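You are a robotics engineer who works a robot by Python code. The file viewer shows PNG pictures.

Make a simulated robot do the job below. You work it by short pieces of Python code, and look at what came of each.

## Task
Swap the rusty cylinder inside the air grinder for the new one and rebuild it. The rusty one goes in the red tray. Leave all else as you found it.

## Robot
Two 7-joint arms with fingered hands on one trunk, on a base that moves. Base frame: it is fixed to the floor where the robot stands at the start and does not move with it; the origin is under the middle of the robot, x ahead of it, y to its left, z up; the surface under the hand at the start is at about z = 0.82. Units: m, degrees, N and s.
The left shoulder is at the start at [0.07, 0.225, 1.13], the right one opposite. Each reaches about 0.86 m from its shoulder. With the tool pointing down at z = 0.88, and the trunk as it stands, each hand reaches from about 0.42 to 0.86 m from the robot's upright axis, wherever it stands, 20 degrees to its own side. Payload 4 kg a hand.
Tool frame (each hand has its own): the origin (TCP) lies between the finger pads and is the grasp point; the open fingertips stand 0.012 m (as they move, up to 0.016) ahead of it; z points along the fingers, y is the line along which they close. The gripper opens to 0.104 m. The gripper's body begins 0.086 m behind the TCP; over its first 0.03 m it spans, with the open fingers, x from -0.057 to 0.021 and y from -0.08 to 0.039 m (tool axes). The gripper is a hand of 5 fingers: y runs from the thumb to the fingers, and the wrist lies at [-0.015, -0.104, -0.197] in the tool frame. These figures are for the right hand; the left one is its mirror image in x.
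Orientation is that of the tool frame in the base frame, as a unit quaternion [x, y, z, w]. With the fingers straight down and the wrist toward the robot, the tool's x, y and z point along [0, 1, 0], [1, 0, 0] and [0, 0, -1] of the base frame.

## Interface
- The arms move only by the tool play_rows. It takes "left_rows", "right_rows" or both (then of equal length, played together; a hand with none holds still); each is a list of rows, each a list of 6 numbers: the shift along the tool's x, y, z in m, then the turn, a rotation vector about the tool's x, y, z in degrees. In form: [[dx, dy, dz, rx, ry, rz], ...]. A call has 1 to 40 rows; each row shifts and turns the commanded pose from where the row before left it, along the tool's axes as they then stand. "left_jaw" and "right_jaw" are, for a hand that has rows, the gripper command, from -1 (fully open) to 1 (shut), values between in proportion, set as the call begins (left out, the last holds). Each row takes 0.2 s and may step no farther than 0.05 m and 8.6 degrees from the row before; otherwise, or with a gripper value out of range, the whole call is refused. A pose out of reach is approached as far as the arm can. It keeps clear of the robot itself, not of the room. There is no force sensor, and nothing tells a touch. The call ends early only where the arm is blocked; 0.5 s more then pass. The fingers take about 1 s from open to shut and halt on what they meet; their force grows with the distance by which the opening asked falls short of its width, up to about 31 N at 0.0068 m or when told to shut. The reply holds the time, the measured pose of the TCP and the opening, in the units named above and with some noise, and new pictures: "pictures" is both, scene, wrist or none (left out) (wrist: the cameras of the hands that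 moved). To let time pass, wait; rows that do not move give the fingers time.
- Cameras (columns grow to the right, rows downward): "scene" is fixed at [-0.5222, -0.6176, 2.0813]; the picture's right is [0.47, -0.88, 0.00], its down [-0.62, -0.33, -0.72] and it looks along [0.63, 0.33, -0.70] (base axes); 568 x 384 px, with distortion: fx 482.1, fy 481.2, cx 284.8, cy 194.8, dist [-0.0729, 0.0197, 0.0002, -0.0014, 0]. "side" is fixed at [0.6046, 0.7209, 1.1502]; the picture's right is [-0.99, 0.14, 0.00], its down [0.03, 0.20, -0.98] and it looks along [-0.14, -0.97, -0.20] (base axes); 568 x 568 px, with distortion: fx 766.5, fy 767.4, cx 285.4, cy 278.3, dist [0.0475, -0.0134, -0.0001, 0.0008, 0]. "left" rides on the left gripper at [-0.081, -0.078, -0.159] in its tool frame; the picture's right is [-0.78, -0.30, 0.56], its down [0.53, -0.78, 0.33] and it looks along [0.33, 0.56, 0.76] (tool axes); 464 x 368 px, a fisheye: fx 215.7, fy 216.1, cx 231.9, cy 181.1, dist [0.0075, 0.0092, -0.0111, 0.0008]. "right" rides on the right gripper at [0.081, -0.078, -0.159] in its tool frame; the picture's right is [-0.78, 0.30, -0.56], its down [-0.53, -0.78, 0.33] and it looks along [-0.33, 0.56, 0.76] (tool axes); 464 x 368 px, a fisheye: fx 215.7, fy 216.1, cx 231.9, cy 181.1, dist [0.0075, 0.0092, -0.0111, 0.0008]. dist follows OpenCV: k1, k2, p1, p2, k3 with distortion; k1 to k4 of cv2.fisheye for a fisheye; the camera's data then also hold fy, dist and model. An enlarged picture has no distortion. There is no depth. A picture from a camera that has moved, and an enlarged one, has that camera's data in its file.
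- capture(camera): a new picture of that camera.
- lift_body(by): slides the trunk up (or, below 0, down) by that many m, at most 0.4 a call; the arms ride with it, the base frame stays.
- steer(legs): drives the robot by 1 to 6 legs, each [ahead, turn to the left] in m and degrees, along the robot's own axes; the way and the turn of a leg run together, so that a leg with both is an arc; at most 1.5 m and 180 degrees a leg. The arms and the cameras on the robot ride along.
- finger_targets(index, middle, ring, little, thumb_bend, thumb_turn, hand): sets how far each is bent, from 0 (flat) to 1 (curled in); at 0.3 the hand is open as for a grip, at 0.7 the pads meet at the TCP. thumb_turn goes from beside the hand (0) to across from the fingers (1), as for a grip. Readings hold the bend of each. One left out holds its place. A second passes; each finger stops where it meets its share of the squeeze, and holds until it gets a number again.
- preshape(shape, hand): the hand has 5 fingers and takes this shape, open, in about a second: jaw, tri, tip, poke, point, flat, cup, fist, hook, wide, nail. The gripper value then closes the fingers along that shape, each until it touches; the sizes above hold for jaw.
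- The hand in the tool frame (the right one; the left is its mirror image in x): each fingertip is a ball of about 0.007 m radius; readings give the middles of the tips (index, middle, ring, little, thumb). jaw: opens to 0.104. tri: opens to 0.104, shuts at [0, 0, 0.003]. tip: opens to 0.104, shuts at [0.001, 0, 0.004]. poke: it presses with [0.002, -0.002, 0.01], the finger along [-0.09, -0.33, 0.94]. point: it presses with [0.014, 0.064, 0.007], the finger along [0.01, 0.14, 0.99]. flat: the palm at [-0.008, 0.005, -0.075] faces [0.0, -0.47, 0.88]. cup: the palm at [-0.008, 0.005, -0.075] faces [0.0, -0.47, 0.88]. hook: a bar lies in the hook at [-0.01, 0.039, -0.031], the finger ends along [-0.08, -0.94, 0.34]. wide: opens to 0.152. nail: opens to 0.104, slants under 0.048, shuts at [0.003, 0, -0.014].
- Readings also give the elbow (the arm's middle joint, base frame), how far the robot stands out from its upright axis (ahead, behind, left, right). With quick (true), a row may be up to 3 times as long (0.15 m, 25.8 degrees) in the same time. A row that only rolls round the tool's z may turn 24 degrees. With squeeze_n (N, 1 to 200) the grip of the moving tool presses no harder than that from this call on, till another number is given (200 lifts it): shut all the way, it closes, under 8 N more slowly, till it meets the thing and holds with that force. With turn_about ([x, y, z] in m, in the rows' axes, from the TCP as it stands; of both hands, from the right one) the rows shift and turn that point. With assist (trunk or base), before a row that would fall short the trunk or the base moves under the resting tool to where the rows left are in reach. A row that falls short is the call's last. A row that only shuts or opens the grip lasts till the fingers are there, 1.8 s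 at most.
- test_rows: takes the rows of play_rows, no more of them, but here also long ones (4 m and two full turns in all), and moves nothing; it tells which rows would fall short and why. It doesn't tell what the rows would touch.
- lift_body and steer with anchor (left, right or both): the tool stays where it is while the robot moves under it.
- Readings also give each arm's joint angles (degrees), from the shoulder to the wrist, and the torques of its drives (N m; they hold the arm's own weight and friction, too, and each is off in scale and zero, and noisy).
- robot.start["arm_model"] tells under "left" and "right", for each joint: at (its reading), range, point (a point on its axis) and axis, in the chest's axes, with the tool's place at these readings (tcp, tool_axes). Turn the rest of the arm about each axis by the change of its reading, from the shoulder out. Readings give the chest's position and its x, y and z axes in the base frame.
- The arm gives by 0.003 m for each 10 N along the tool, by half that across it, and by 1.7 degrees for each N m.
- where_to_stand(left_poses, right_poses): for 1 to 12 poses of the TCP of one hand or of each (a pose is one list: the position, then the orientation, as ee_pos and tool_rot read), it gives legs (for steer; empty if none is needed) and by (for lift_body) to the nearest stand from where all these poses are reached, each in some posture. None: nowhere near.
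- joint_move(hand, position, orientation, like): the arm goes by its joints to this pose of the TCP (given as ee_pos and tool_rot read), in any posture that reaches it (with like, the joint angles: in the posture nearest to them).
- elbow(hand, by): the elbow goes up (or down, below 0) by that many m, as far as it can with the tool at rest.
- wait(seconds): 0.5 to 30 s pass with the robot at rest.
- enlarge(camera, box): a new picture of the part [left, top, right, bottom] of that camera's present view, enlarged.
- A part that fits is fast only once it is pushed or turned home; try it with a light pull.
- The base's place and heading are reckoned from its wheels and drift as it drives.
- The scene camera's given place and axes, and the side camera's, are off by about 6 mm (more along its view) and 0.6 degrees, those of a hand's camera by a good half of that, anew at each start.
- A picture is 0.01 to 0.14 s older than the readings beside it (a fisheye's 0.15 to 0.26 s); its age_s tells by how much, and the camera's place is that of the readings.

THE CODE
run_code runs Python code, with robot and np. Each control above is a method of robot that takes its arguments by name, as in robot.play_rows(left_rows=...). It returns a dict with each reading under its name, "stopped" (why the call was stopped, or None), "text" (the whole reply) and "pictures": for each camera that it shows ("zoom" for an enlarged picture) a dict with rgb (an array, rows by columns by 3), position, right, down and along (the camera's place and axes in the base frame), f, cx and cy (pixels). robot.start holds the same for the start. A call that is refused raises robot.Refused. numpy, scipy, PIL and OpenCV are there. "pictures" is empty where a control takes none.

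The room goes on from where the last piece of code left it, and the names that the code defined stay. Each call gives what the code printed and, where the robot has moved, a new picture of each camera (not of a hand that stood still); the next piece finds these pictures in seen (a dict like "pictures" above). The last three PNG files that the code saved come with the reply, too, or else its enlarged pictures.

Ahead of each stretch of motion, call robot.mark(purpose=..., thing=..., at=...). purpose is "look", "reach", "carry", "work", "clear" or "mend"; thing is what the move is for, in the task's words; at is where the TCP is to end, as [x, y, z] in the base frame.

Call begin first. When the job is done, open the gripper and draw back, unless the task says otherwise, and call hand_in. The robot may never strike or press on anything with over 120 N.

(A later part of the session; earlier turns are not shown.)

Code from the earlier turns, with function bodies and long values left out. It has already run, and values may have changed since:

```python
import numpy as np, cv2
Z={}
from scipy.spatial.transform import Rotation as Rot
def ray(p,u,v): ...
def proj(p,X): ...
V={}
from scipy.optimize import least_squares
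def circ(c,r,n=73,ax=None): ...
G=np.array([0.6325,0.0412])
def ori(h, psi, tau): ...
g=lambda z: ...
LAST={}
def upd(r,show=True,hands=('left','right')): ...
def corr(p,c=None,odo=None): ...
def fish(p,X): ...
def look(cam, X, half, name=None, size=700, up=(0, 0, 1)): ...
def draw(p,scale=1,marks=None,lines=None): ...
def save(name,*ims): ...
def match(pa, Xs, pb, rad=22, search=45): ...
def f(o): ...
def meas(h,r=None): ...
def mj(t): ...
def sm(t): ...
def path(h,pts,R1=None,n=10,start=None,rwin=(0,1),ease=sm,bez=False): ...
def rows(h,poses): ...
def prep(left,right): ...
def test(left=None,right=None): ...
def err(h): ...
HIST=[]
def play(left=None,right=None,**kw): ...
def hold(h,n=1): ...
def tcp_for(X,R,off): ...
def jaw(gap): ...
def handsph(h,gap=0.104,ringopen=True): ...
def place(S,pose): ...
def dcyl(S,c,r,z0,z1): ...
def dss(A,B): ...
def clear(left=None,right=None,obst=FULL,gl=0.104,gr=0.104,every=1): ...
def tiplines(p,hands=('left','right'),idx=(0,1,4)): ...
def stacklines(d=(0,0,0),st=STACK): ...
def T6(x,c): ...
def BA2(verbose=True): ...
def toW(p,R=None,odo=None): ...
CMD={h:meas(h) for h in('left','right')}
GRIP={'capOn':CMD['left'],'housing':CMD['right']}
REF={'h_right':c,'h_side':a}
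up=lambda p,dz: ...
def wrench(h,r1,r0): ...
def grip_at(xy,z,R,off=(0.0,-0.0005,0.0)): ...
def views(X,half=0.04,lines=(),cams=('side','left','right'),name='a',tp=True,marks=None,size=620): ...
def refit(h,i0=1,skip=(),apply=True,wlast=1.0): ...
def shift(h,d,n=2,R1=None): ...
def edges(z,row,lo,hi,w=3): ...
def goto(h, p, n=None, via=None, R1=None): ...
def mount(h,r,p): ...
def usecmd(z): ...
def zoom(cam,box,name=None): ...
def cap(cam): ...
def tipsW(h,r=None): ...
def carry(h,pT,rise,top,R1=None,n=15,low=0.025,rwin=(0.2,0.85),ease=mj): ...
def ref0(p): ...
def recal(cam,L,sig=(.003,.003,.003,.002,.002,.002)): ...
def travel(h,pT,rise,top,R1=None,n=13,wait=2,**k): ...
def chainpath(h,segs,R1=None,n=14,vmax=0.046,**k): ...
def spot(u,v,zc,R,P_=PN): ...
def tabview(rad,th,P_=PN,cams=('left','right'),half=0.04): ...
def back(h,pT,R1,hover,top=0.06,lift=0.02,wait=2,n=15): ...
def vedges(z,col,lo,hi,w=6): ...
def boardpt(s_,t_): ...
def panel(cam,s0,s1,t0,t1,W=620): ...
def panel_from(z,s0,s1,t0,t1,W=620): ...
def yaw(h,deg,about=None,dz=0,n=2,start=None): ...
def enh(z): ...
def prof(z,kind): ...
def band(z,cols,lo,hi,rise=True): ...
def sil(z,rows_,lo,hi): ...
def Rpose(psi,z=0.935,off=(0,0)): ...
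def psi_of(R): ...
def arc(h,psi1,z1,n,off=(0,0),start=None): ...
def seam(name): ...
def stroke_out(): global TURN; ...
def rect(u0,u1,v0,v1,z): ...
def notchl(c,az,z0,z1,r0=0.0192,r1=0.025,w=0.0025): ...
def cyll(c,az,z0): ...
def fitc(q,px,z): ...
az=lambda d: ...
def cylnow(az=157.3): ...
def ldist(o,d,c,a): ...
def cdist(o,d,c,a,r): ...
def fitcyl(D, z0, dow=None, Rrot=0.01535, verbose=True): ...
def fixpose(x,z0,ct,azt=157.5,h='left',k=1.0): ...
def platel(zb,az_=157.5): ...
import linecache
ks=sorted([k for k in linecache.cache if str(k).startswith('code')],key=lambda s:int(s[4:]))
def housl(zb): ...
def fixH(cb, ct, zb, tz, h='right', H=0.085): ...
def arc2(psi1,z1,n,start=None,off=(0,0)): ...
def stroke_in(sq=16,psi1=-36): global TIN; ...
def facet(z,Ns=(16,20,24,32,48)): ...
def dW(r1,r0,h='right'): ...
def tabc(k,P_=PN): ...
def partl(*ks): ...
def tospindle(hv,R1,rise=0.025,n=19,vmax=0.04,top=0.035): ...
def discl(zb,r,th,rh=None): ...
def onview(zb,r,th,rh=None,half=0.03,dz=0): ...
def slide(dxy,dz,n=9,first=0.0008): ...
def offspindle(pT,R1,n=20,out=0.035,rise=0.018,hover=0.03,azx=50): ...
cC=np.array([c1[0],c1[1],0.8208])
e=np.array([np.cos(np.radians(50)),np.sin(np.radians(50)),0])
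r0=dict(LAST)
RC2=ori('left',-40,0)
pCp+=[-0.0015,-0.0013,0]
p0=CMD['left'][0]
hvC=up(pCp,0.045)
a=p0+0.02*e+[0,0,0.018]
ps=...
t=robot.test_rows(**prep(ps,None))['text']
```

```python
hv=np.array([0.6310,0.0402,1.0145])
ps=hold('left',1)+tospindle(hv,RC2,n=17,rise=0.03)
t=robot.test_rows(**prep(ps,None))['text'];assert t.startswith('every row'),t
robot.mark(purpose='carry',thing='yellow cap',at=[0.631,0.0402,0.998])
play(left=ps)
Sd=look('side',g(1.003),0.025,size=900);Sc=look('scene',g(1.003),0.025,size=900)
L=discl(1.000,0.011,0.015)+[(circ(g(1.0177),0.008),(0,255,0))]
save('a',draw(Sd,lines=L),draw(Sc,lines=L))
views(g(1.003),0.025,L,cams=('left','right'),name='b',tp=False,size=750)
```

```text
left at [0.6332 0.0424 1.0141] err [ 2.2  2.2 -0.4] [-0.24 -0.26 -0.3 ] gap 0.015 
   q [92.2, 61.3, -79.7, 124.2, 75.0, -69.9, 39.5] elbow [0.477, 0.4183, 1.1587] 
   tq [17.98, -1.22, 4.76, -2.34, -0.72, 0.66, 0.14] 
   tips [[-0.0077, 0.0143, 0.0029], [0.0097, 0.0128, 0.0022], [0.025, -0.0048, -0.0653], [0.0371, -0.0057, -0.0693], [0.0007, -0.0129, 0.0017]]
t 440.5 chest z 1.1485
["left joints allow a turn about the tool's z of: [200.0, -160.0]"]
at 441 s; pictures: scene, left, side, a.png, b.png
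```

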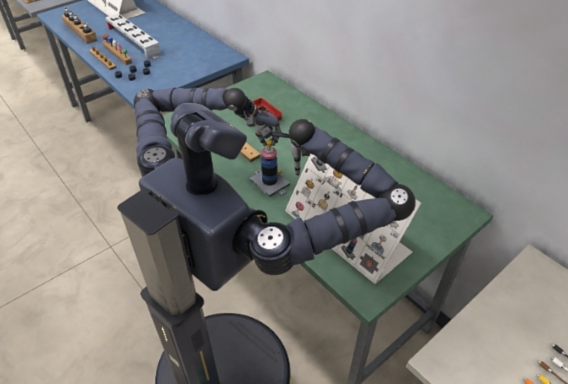

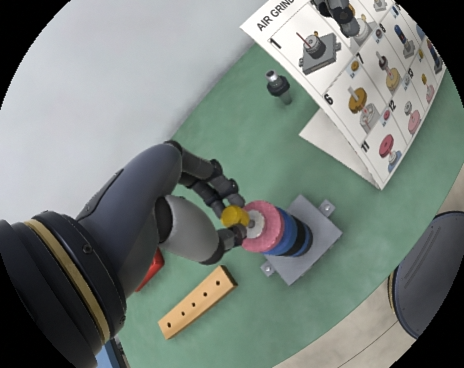

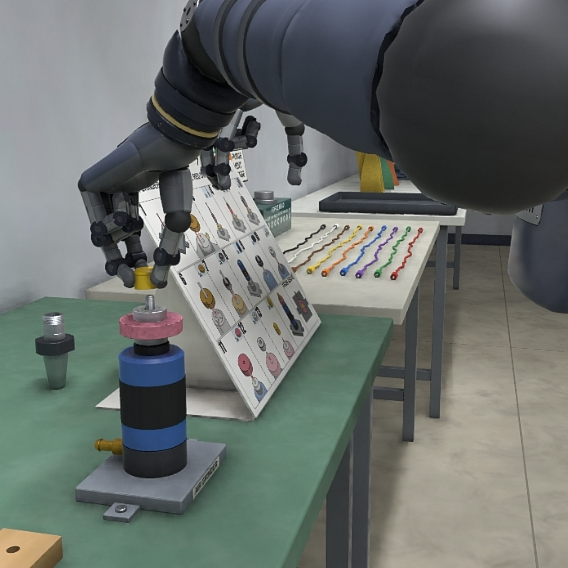

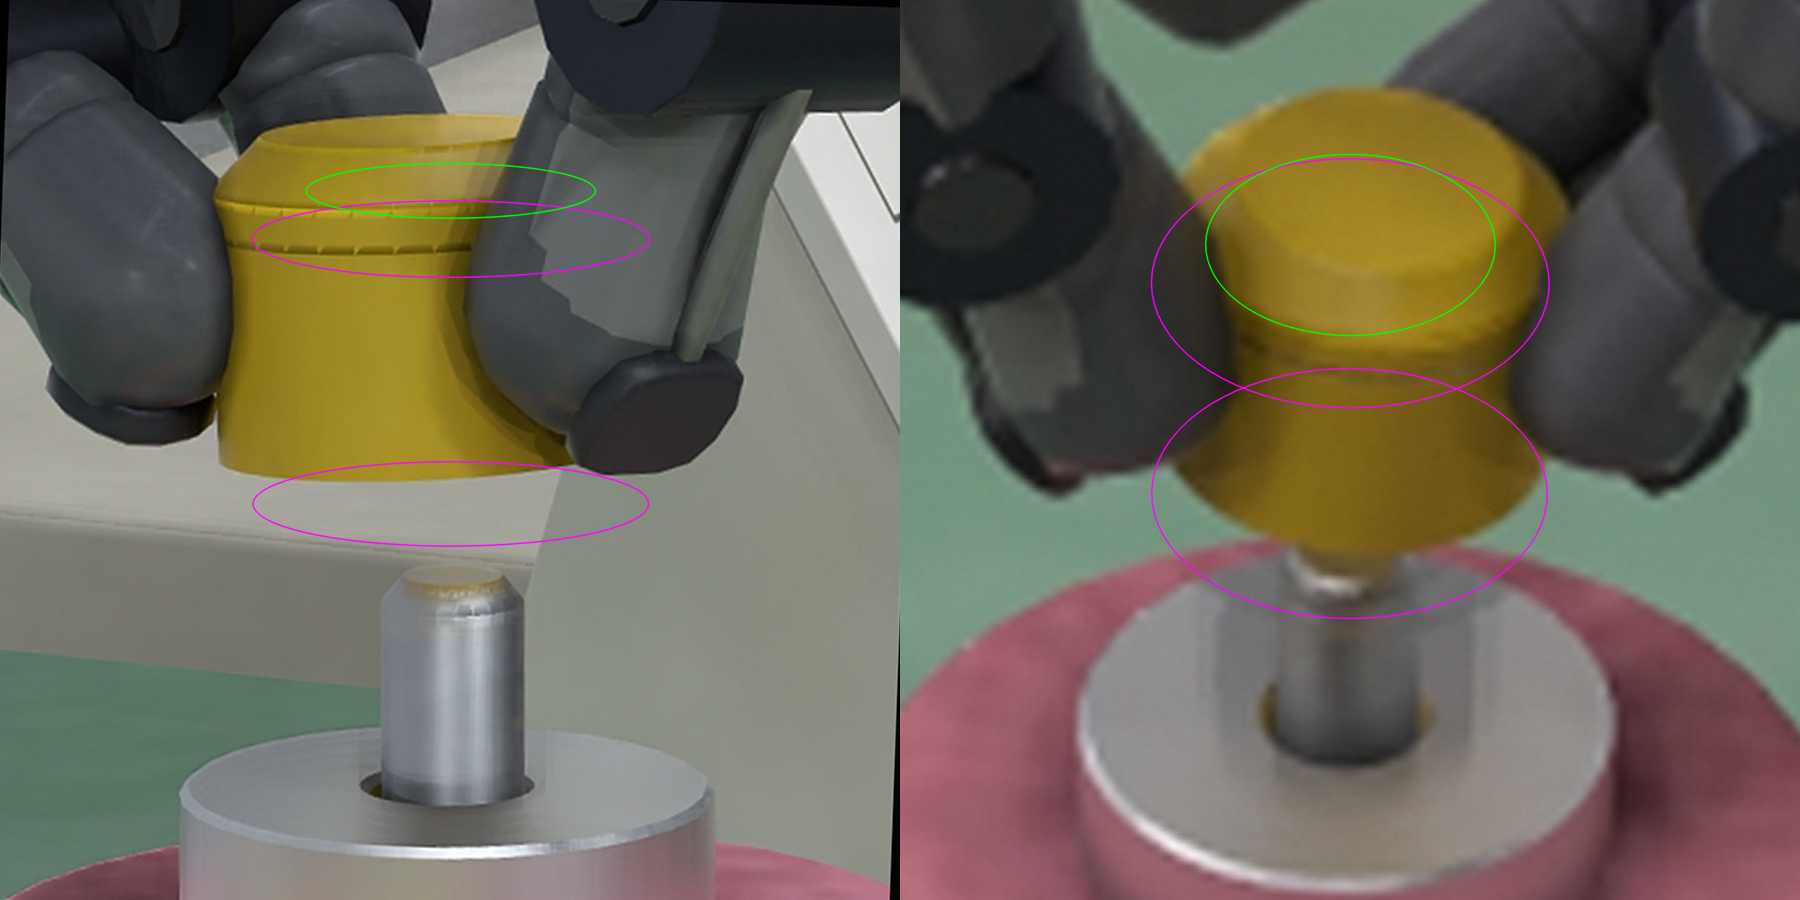

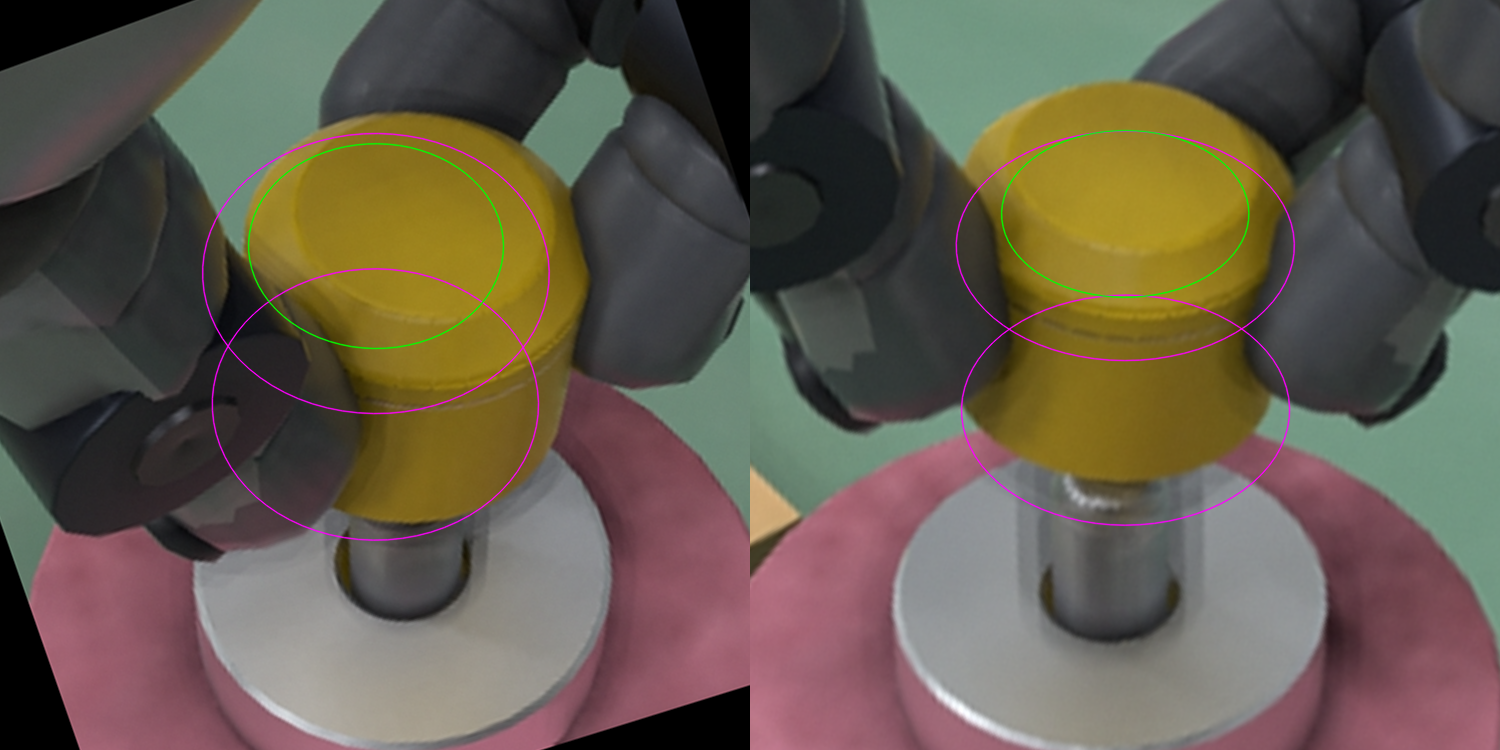

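```python
def fitcap(D,z0,H=None,rt=None):
    def f(x):
        c=np.array([G[0]+x[0],G[1]+x[1],z0+x[2]]);a=Rot.from_rotvec([x[3],x[4],0]).as_matrix()[:,2];res=[];ez=np.array([0,0,1.])
        for k,(p,d_) in enumerate(D):
            q=dict(corr(p));q['position']=q['position']+q['right']*x[7+2*k]+q['down']*x[8+2*k]
            for key,pts in d_.items():
                for u,v in pts:
                    o,d=ray(q,u,v)
                    if key=='sil': res.append(abs(ldist(o,d,c,a))-0.011)
                    if key=='bot': res.append(cdist(o,d,c,a,0.011))
                    if key=='top': res.append(cdist(o,d,c+a*x[5],a,x[6]))
                    if key=='sp': res.append(abs(ldist(o,d,np.array(g(0.99)),ez))-0.00397)
                    if key=='fl': res.append(cdist(o,d,np.array(g(0.9835)),ez,0.0148))
                    if key=='tip': res.append(np.linalg.norm(np.cross(np.array(g(0.9958))-o,d)))
            res+=[x[7+2*k]*0.03,x[8+2*k]*0.1]
        res+=[(x[5]-(H or 0.018))*(1 if H else 0.05),(x[6]-(rt or 0.008))*(1 if rt else 0.05)]
        return np.array(res)*1000
    s=least_squares(f,np.r_[0.001,0,0.001,0,0,0.018,0.008,np.zeros(2*len(D))],x_scale=np.r_[[1e-3]*3,[.05]*2,[1e-3]*(2+2*len(D))],loss='soft_l1',f_scale=0.1);x=s.x
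    a=Rot.from_rotvec([x[3],x[4],0]).as_matrix()[:,2]
    print('bottom off',np.round(x[:2]*1000,2),'z',round(z0+x[2],4),'tilt',round(np.degrees(np.arccos(a[2])),2),'toward',round(az(a),1),'H,rt',np.round(x[5:7]*1000,2),'cam',np.round(x[7:]*1000,2),'rms',round(np.sqrt(np.mean(s.fun**2)),3),'max',round(abs(s.fun).max(),2))
    return x,s
S9=lambda L:[(u-900,v) for u,v in L]
D=[(Sd,{'top':[(261,138),(400,116),(470,114),(350,153),(400,152),(480,146)],'bot':[(221,463),(290,477),(370,481),(450,477),(530,469)],'sil':[(216,200),(217,420),(218,455)],'sp':[(381,700),(524,700)],'tip':[(452,577)]}),
(Sc,{'top':S9([(1238,178),(1524,180),(1385,88),(1385,270)]),'bot':S9([(1180,470),(1250,528),(1350,555),(1450,540),(1530,485)]),'sil':S9([(1568,212)]),'sp':S9([(1276,690),(1418,690)]),'fl':S9([(1347,890),(1347,886)])})]
x,s=fitcap(D,1.0);print(np.round(s.fun,2))
def capl(x,z0):
    c=np.array([G[0]+x[0],G[1]+x[1],z0+x[2]]);a=Rot.from_rotvec([x[3],x[4],0]).as_matrix()[:,2];return [circ(c,0.011,ax=a),(circ(c+a*x[5],x[6],ax=a),(0,255,0))]
save('a',draw(Sd,lines=capl(x,1.0)),draw(Sc,lines=capl(x,1.0)))
```

```text
bottom off [1.93 0.66] z 1.0031 tilt 4.1 toward -62.3 H,rt [17.71  8.03] cam [-0.09  0.02  0.08  0.07] rms 0.126 max 0.41
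[ 0.03  0.03  0.11  0.08  0.04  0.03  0.08  0.01  0.05  0.06  0.1  -0.34  0.02  0.03 -0.01  0.04  0.05 -0.    0.    0.2   0.04  0.04  0.05  0.13  0.11  0.24  0.05  0.3  -0.41 -0.01  0.01  0.03  0.19
  0.    0.01 -0.01  0.  ]
at 441 s; pictures: a.png
```

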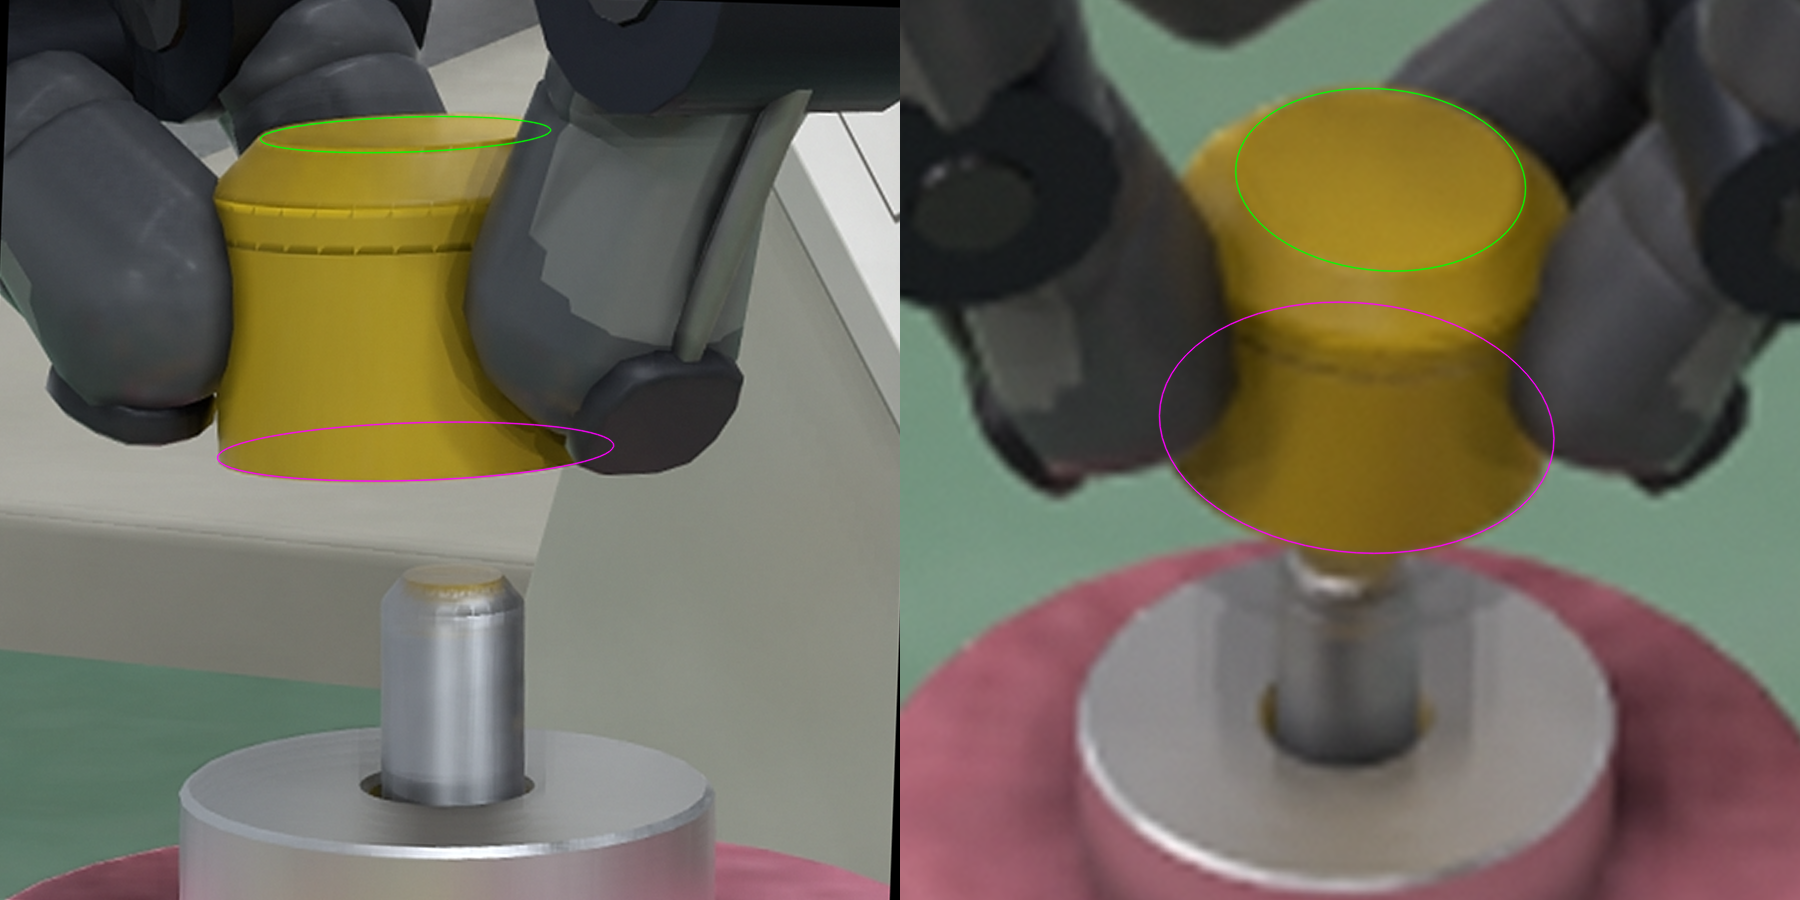

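```python
xx=x.copy();xx[5]=np.radians(157.5)
p1,R1=fixpose(xx,1.0,g(0.9982));print(p1)
play(left=path('left',[p1],R1,n=4))
Sd=look('side',g(1.003),0.025,size=900);Sc=look('scene',g(1.003),0.025,size=900)
L=[circ(g(0.9982),0.011),(circ(g(0.9982+0.0177),0.008),(0,255,0))]
save('a',draw(Sd,lines=L),draw(Sc,lines=L))
```

```text
[0.6287 0.0403 1.0096]
left at [0.63   0.0423 1.0094] err [ 1.3  2.  -0.2] [ 0.16 -0.12 -0.25] gap 0.015 
   q [90.1, 64.1, -79.4, 126.8, 72.3, -65.4, 40.8] elbow [0.4666, 0.4306, 1.1516] 
   tq [17.27, -1.13, 4.83, -2.05, -0.71, 0.68, 0.2] 
   tips [[-0.0077, 0.0143, 0.0029], [0.0097, 0.0128, 0.0022], [0.025, -0.0048, -0.0653], [0.0371, -0.0057, -0.0693], [0.0007, -0.0129, 0.0017]]
t 441.5 chest z 1.1485
["left joints allow a turn about the tool's z of: [200.0, -130.0]"]
at 442 s; pictures: scene, left, side, a.png
```

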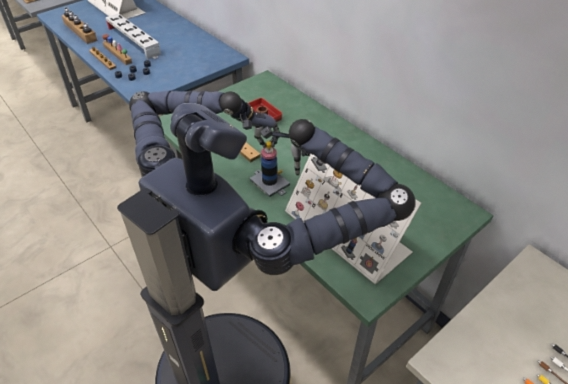

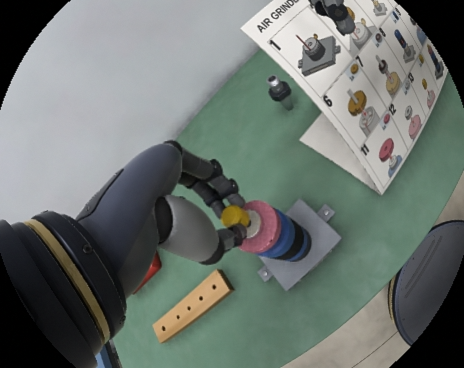

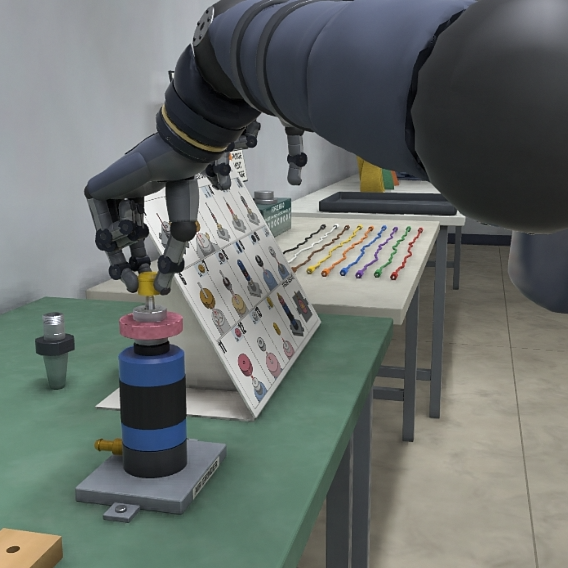

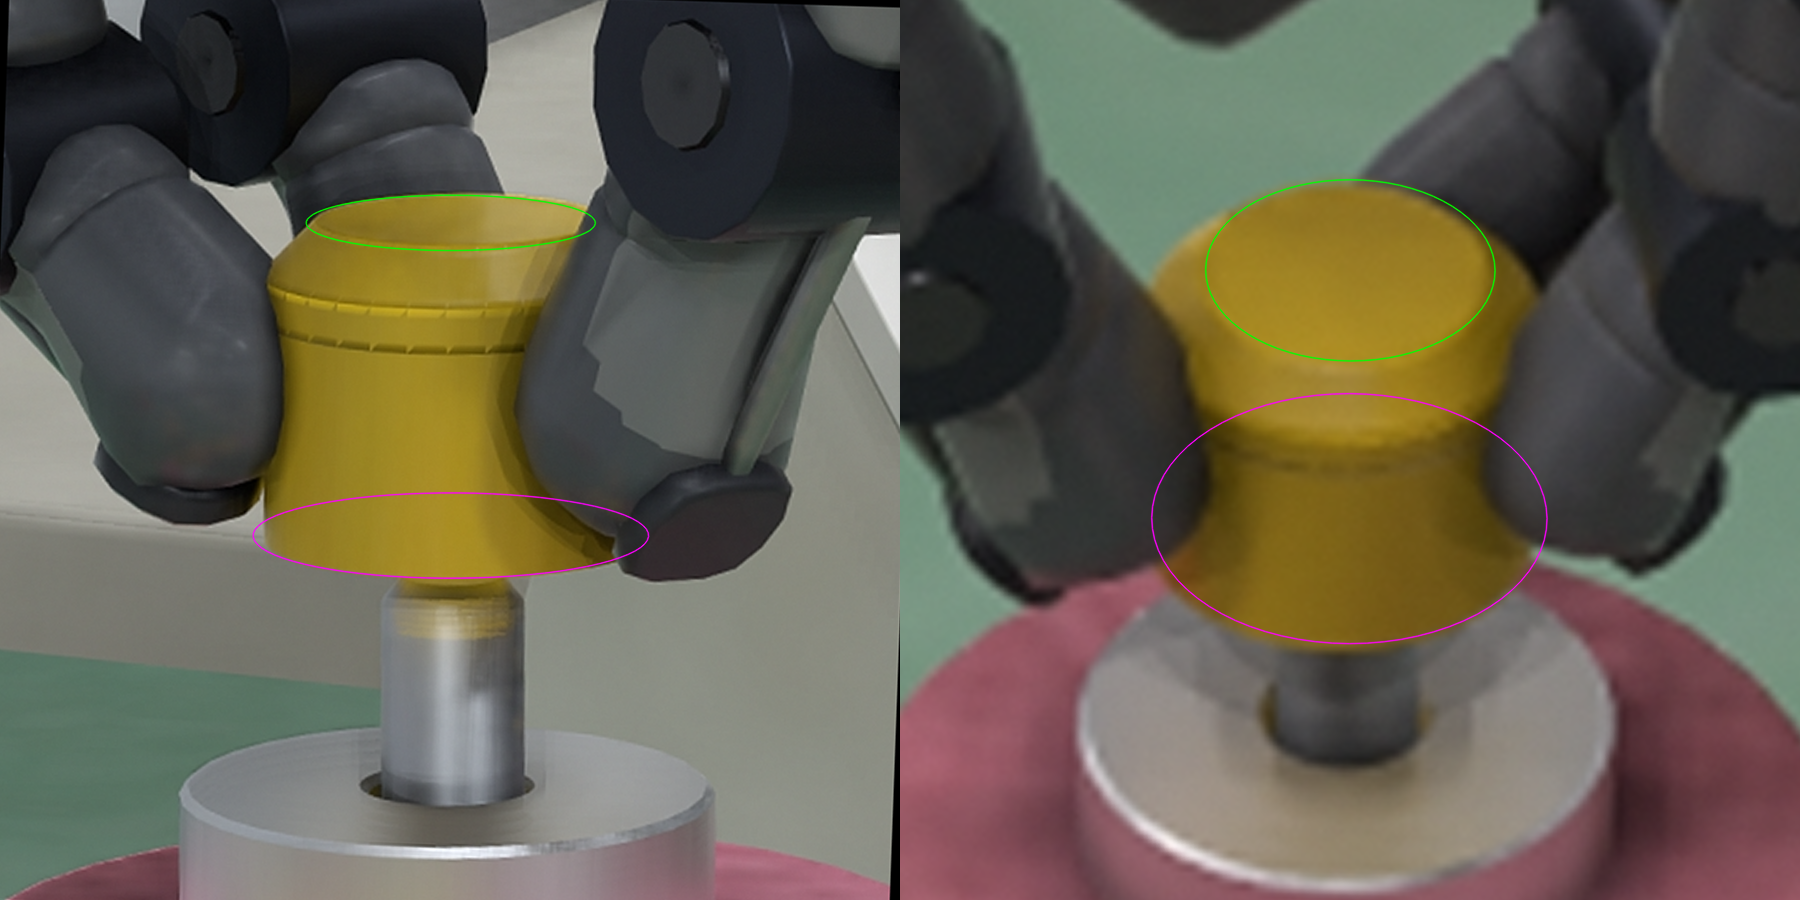

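```python
r0=dict(LAST);rfree=dict(LAST)
robot.mark(purpose='work',thing='yellow cap',at=[float(v) for v in up(CMD['left'][0],-0.016)])
play(left=slide((0.45,0.0),-0.016,6,first=0.0005));print(wrench('left',LAST,r0))
def capview():
    global Sd,Sc
    Sd=look('side',g(0.992),0.025,size=900);Sc=look('scene',g(0.992),0.025,size=900)
    L=[circ(g(0.9843),0.011),(circ(g(1.002),0.008),(0,255,0))]
    save('a',draw(Sd,lines=L),draw(Sc,lines=L))
capview()
```

```text
left at [0.6314 0.0417 0.9972] err [2.3 1.4 3.6] [-0.1  -0.11 -0.25] gap 0.0144 
   q [88.3, 64.2, -80.1, 126.9, 70.0, -64.0, 41.3] elbow [0.466, 0.4328, 1.1497] 
   tq [14.52, -1.38, 3.07, -1.49, 0.03, 0.29, 0.16] 
   tips [[-0.0088, 0.013, 0.0027], [0.0078, 0.0136, 0.0037], [0.0252, -0.0038, -0.0658], [0.0368, -0.0064, -0.071], [0.0018, -0.0135, 0.0024]]
t 443.3 chest z 1.1486
["left joints allow a turn about the tool's z of: [200.0, -130.0]"]
(array([-0.9,  0.4, -4.4]), array([-0.14,  0.31, -0.25]))
at 443 s; pictures: scene, left, side, a.png
```

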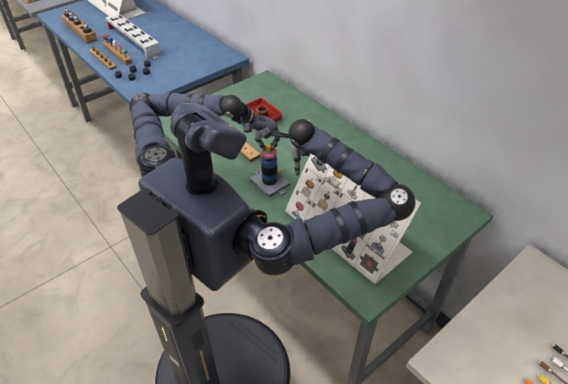

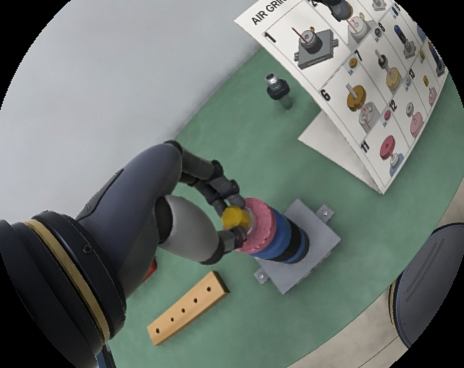

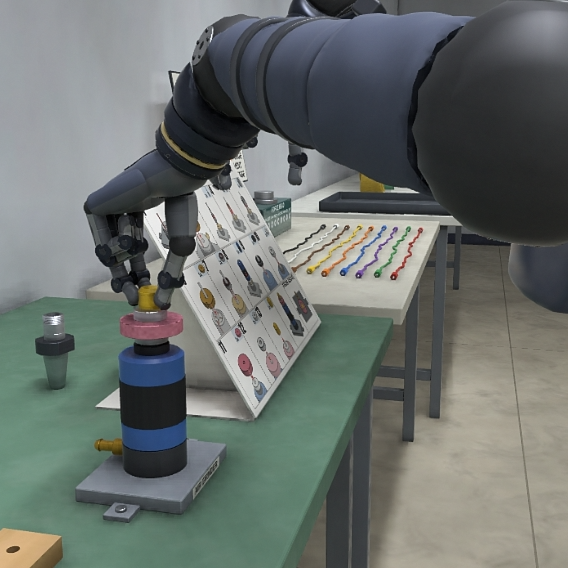

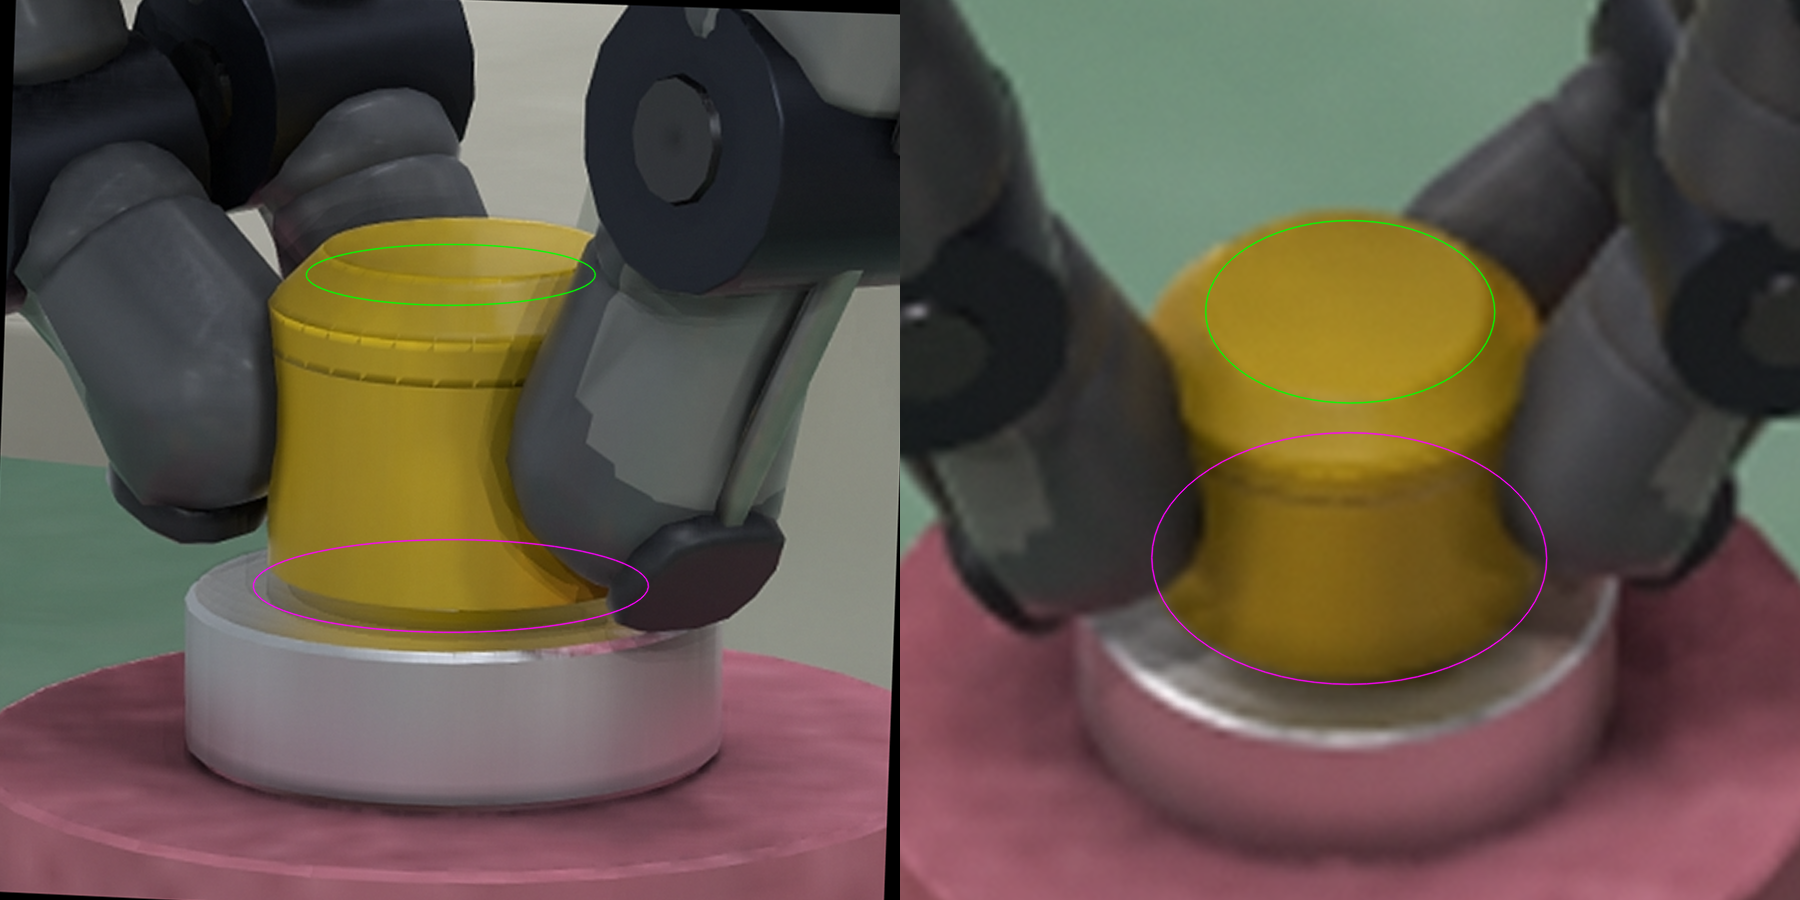

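```python
play(left=shift('left',[0.0005,0,-0.004],3));print(wrench('left',LAST,rfree))
capview()
```

```text
left at [0.632  0.0431 0.9954] err [2.4 2.8 5.8] [ 0.05 -0.42 -0.24] gap 0.0139 
   q [88.0, 64.3, -80.2, 126.9, 69.6, -63.7, 41.3] elbow [0.4642, 0.4324, 1.1472] 
   tq [11.74, -1.74, 1.84, -0.89, 0.27, 0.15, 0.17] 
   tips [[-0.0104, 0.0124, 0.0033], [0.0074, 0.0136, 0.0035], [0.0252, -0.0038, -0.0658], [0.0368, -0.0064, -0.071], [0.0018, -0.0135, 0.0024]]
t 444.2 chest z 1.1494
["left joints allow a turn about the tool's z of: [200.0, -130.0]"]
(array([-2.2, -0. , -9.6]), array([-0.42, -0.08, -0.17]))
at 444 s; pictures: scene, side, a.png
```

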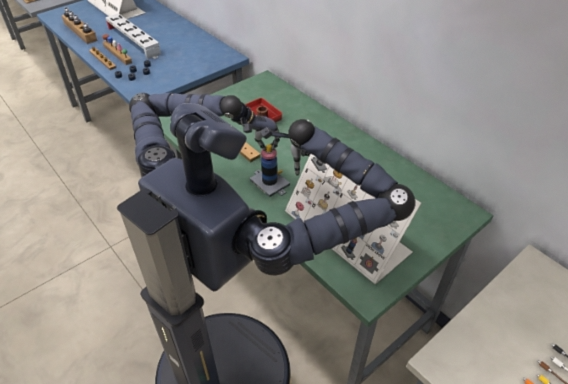

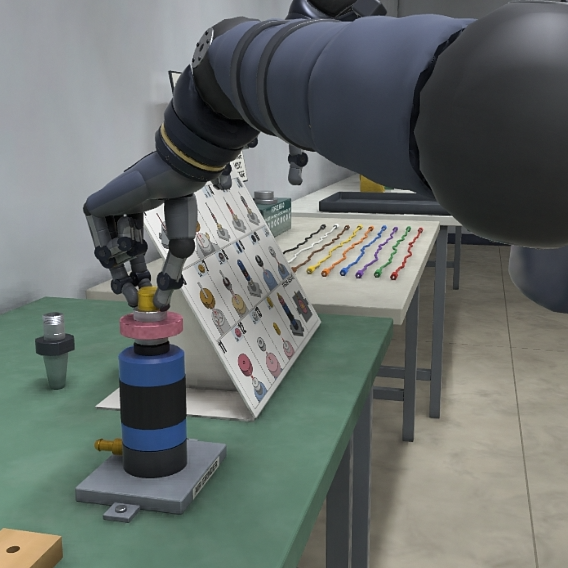

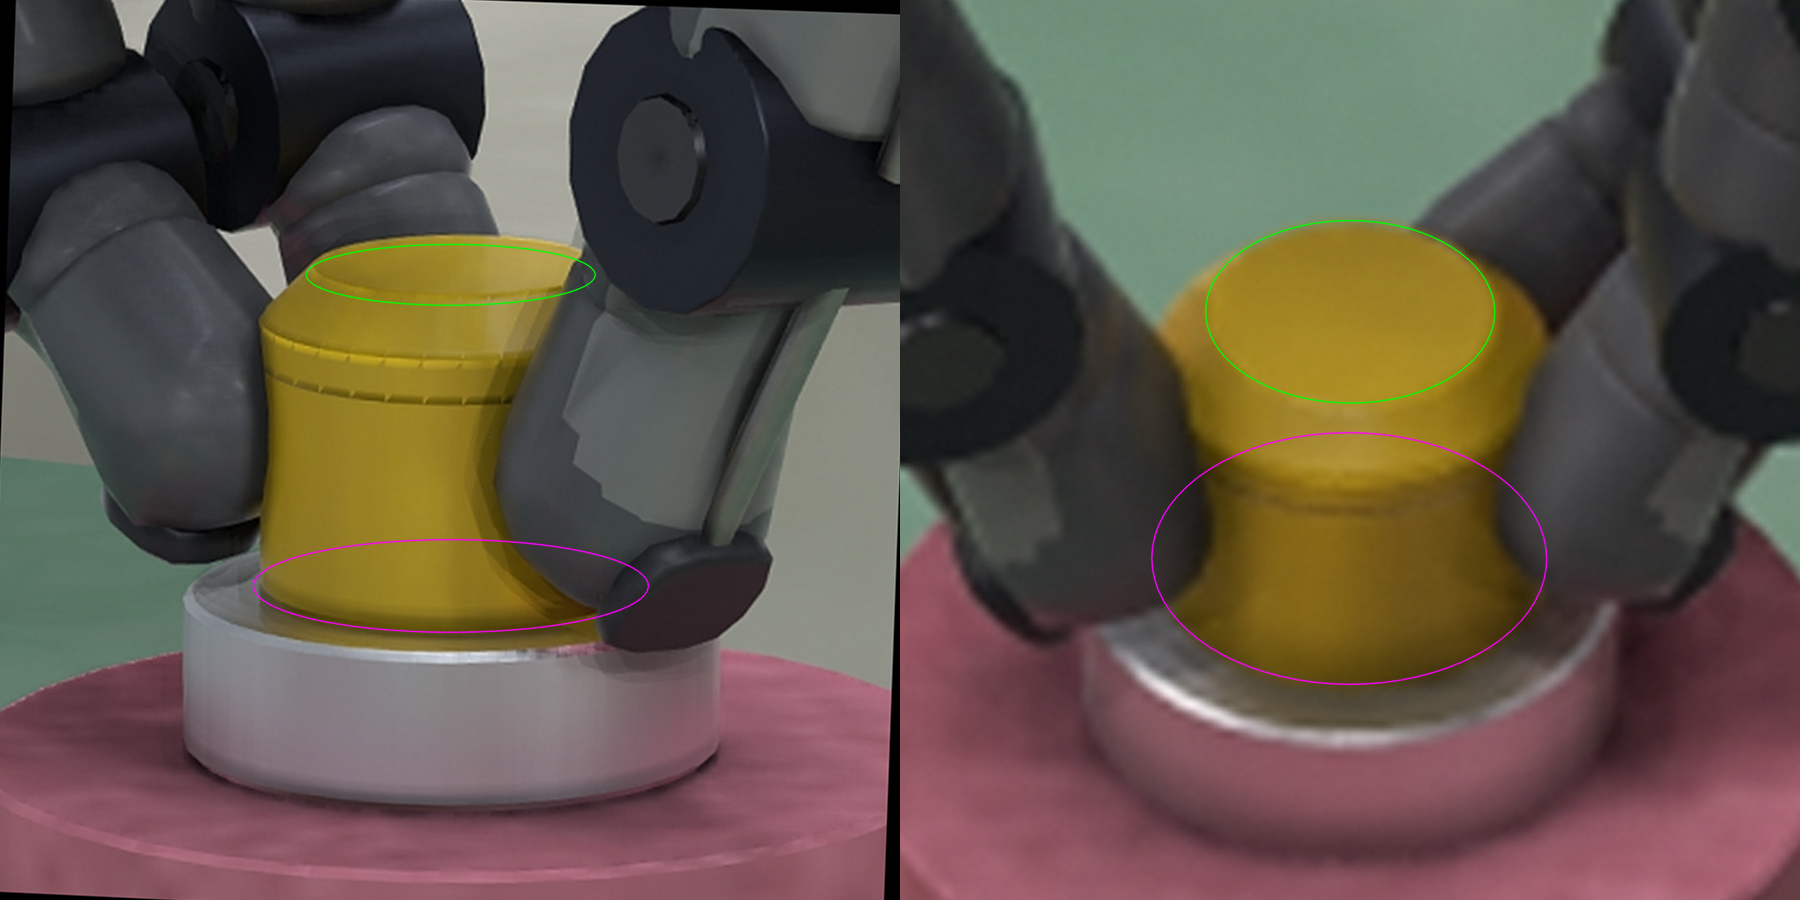

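```python
for nm,Dd in(('Z',Z),('V',V),('REF',REF)):
    for k,p in Dd.items():
        try:
            if p.get('cam')=='side' or (p.get('cam') is None and abs(p['position'][1]-0.72)<0.02):
                q=corr(p);u,v=proj(q,g(0.995));H_,W_=p['rgb'].shape[:2]
                if 0<u<W_ and 0<v<H_: print(nm,k,round(p['f']),round(u),round(v))
        except Exception as ex: print(nm,k,'?',ex)
```

```text
Z sg 1685 260 47
Z s1 4593 278 110
Z z3 1679 86 298
Z s1b 4593 278 110
Z s1c 4593 278 110
Z s1d 4593 278 110
V side 6187 310 180
REF h_side 4105 350 151
at 444 s; pictures: none, as the robot has not moved
```

```python
def reproj(src,dst):
    qs,qd=corr(src),corr(dst);H_,W_=dst['rgb'].shape[:2];uu,vv=np.meshgrid(np.arange(W_),np.arange(H_))
    d=np.array(qd['along'])+np.array(qd['right'])*((uu-qd['cx'])/qd['f'])[...,None]+np.array(qd['down'])*((vv-qd['cy'])/qd['f'])[...,None]
    P_=proj(qs,(np.array(qs['position'])+d).reshape(-1,3)).reshape(H_,W_,2).astype(np.float32)
    return cv2.remap(src['rgb'],P_[...,0],P_[...,1],cv2.INTER_CUBIC)
o=dict(Sd);o['rgb']=reproj(Z['s1'],Sd)
L=[circ(g(0.9843),0.011),(circ(g(1.002),0.008),(0,255,0))]
save('a',draw(o,lines=L),draw(Sd,lines=L))
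```

```text
at 444 s; pictures: a.png
```

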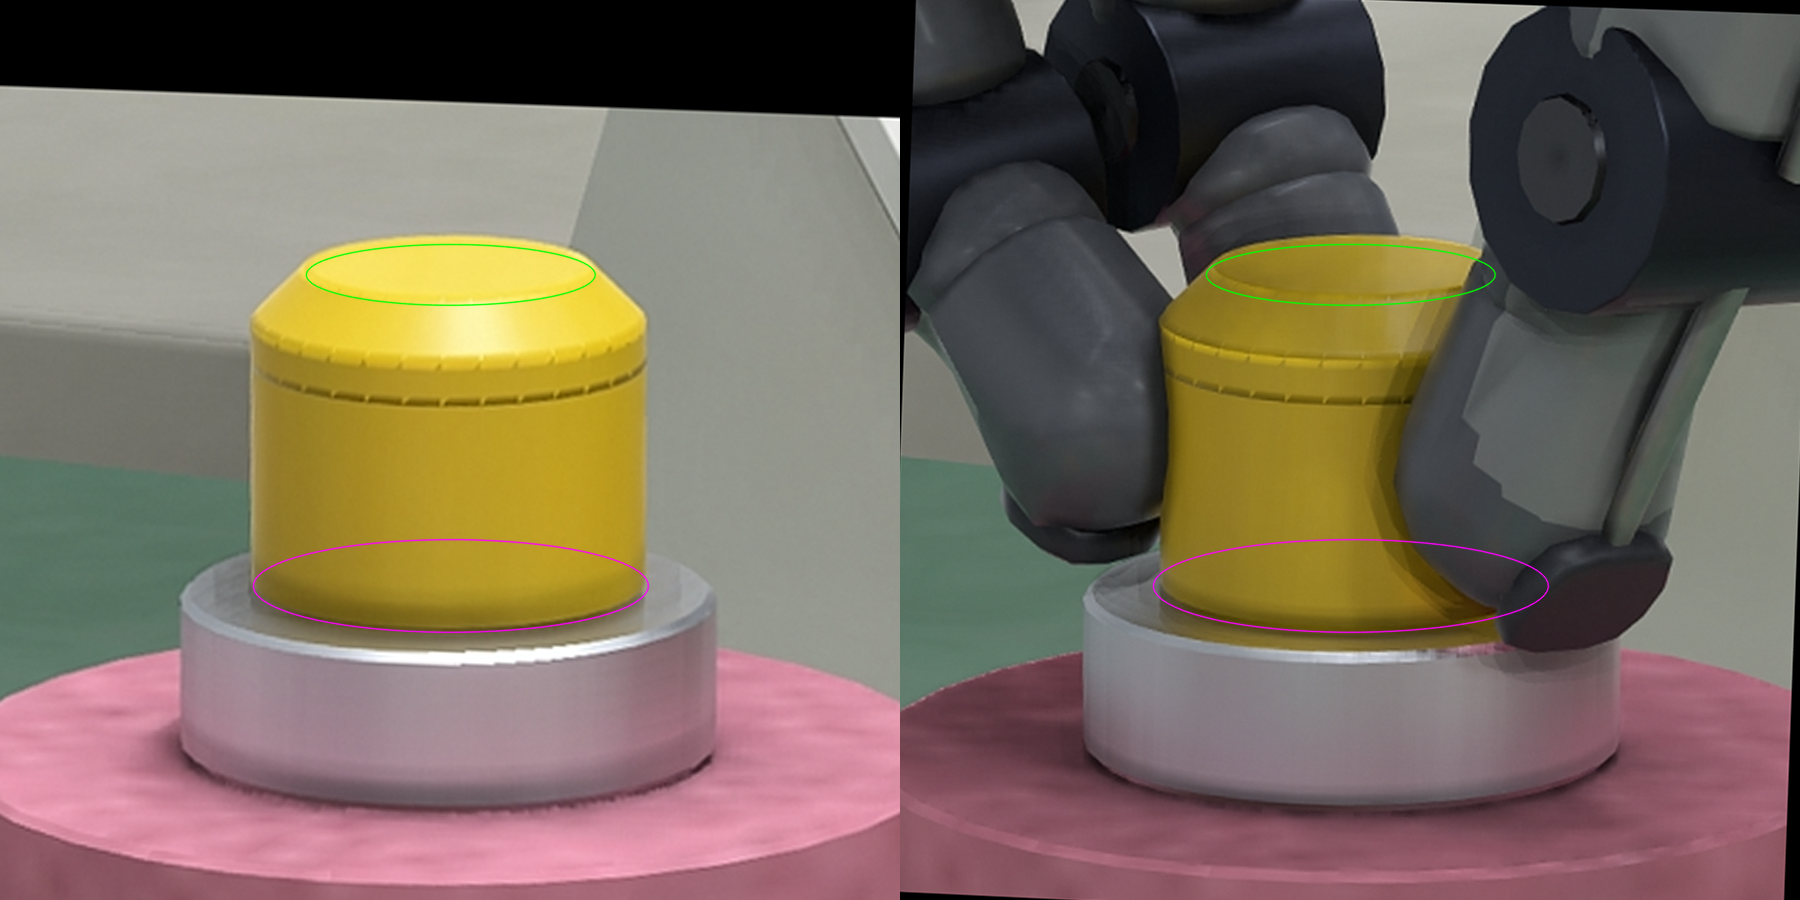

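```python
robot.mark(purpose='work',thing='yellow cap',at=[float(v) for v in up(CMD['left'][0],0.0088)])
play(left=shift('left',[0.0002,0,0.0088],4));print(wrench('left',LAST,rfree))
capview();save('a',draw(o,lines=L),draw(Sd,lines=L))
```

```text
left at [0.6311 0.0436 0.9967] err [ 1.3  3.3 -1.7] [ 0.27  0.19 -0.26] gap 0.0137 
   q [88.2, 64.2, -80.0, 126.7, 70.3, -64.3, 40.9] elbow [0.463, 0.4308, 1.1454] 
   tq [19.24, -2.58, 5.62, -1.48, -0.61, 0.99, 0.31] 
   tips [[-0.0101, 0.0132, 0.0022], [0.0065, 0.0123, 0.0027], [0.0252, -0.0038, -0.0658], [0.0368, -0.0064, -0.071], [-0.0028, -0.0145, 0.0029]]
t 445.3 chest z 1.1466
["left joints allow a turn about the tool's z of: [200.0, -130.0]"]
(array([-0.7, -4.4,  3.8]), array([0.87, 0.18, 0.33]))
at 445 s; pictures: scene, side, a.png
```

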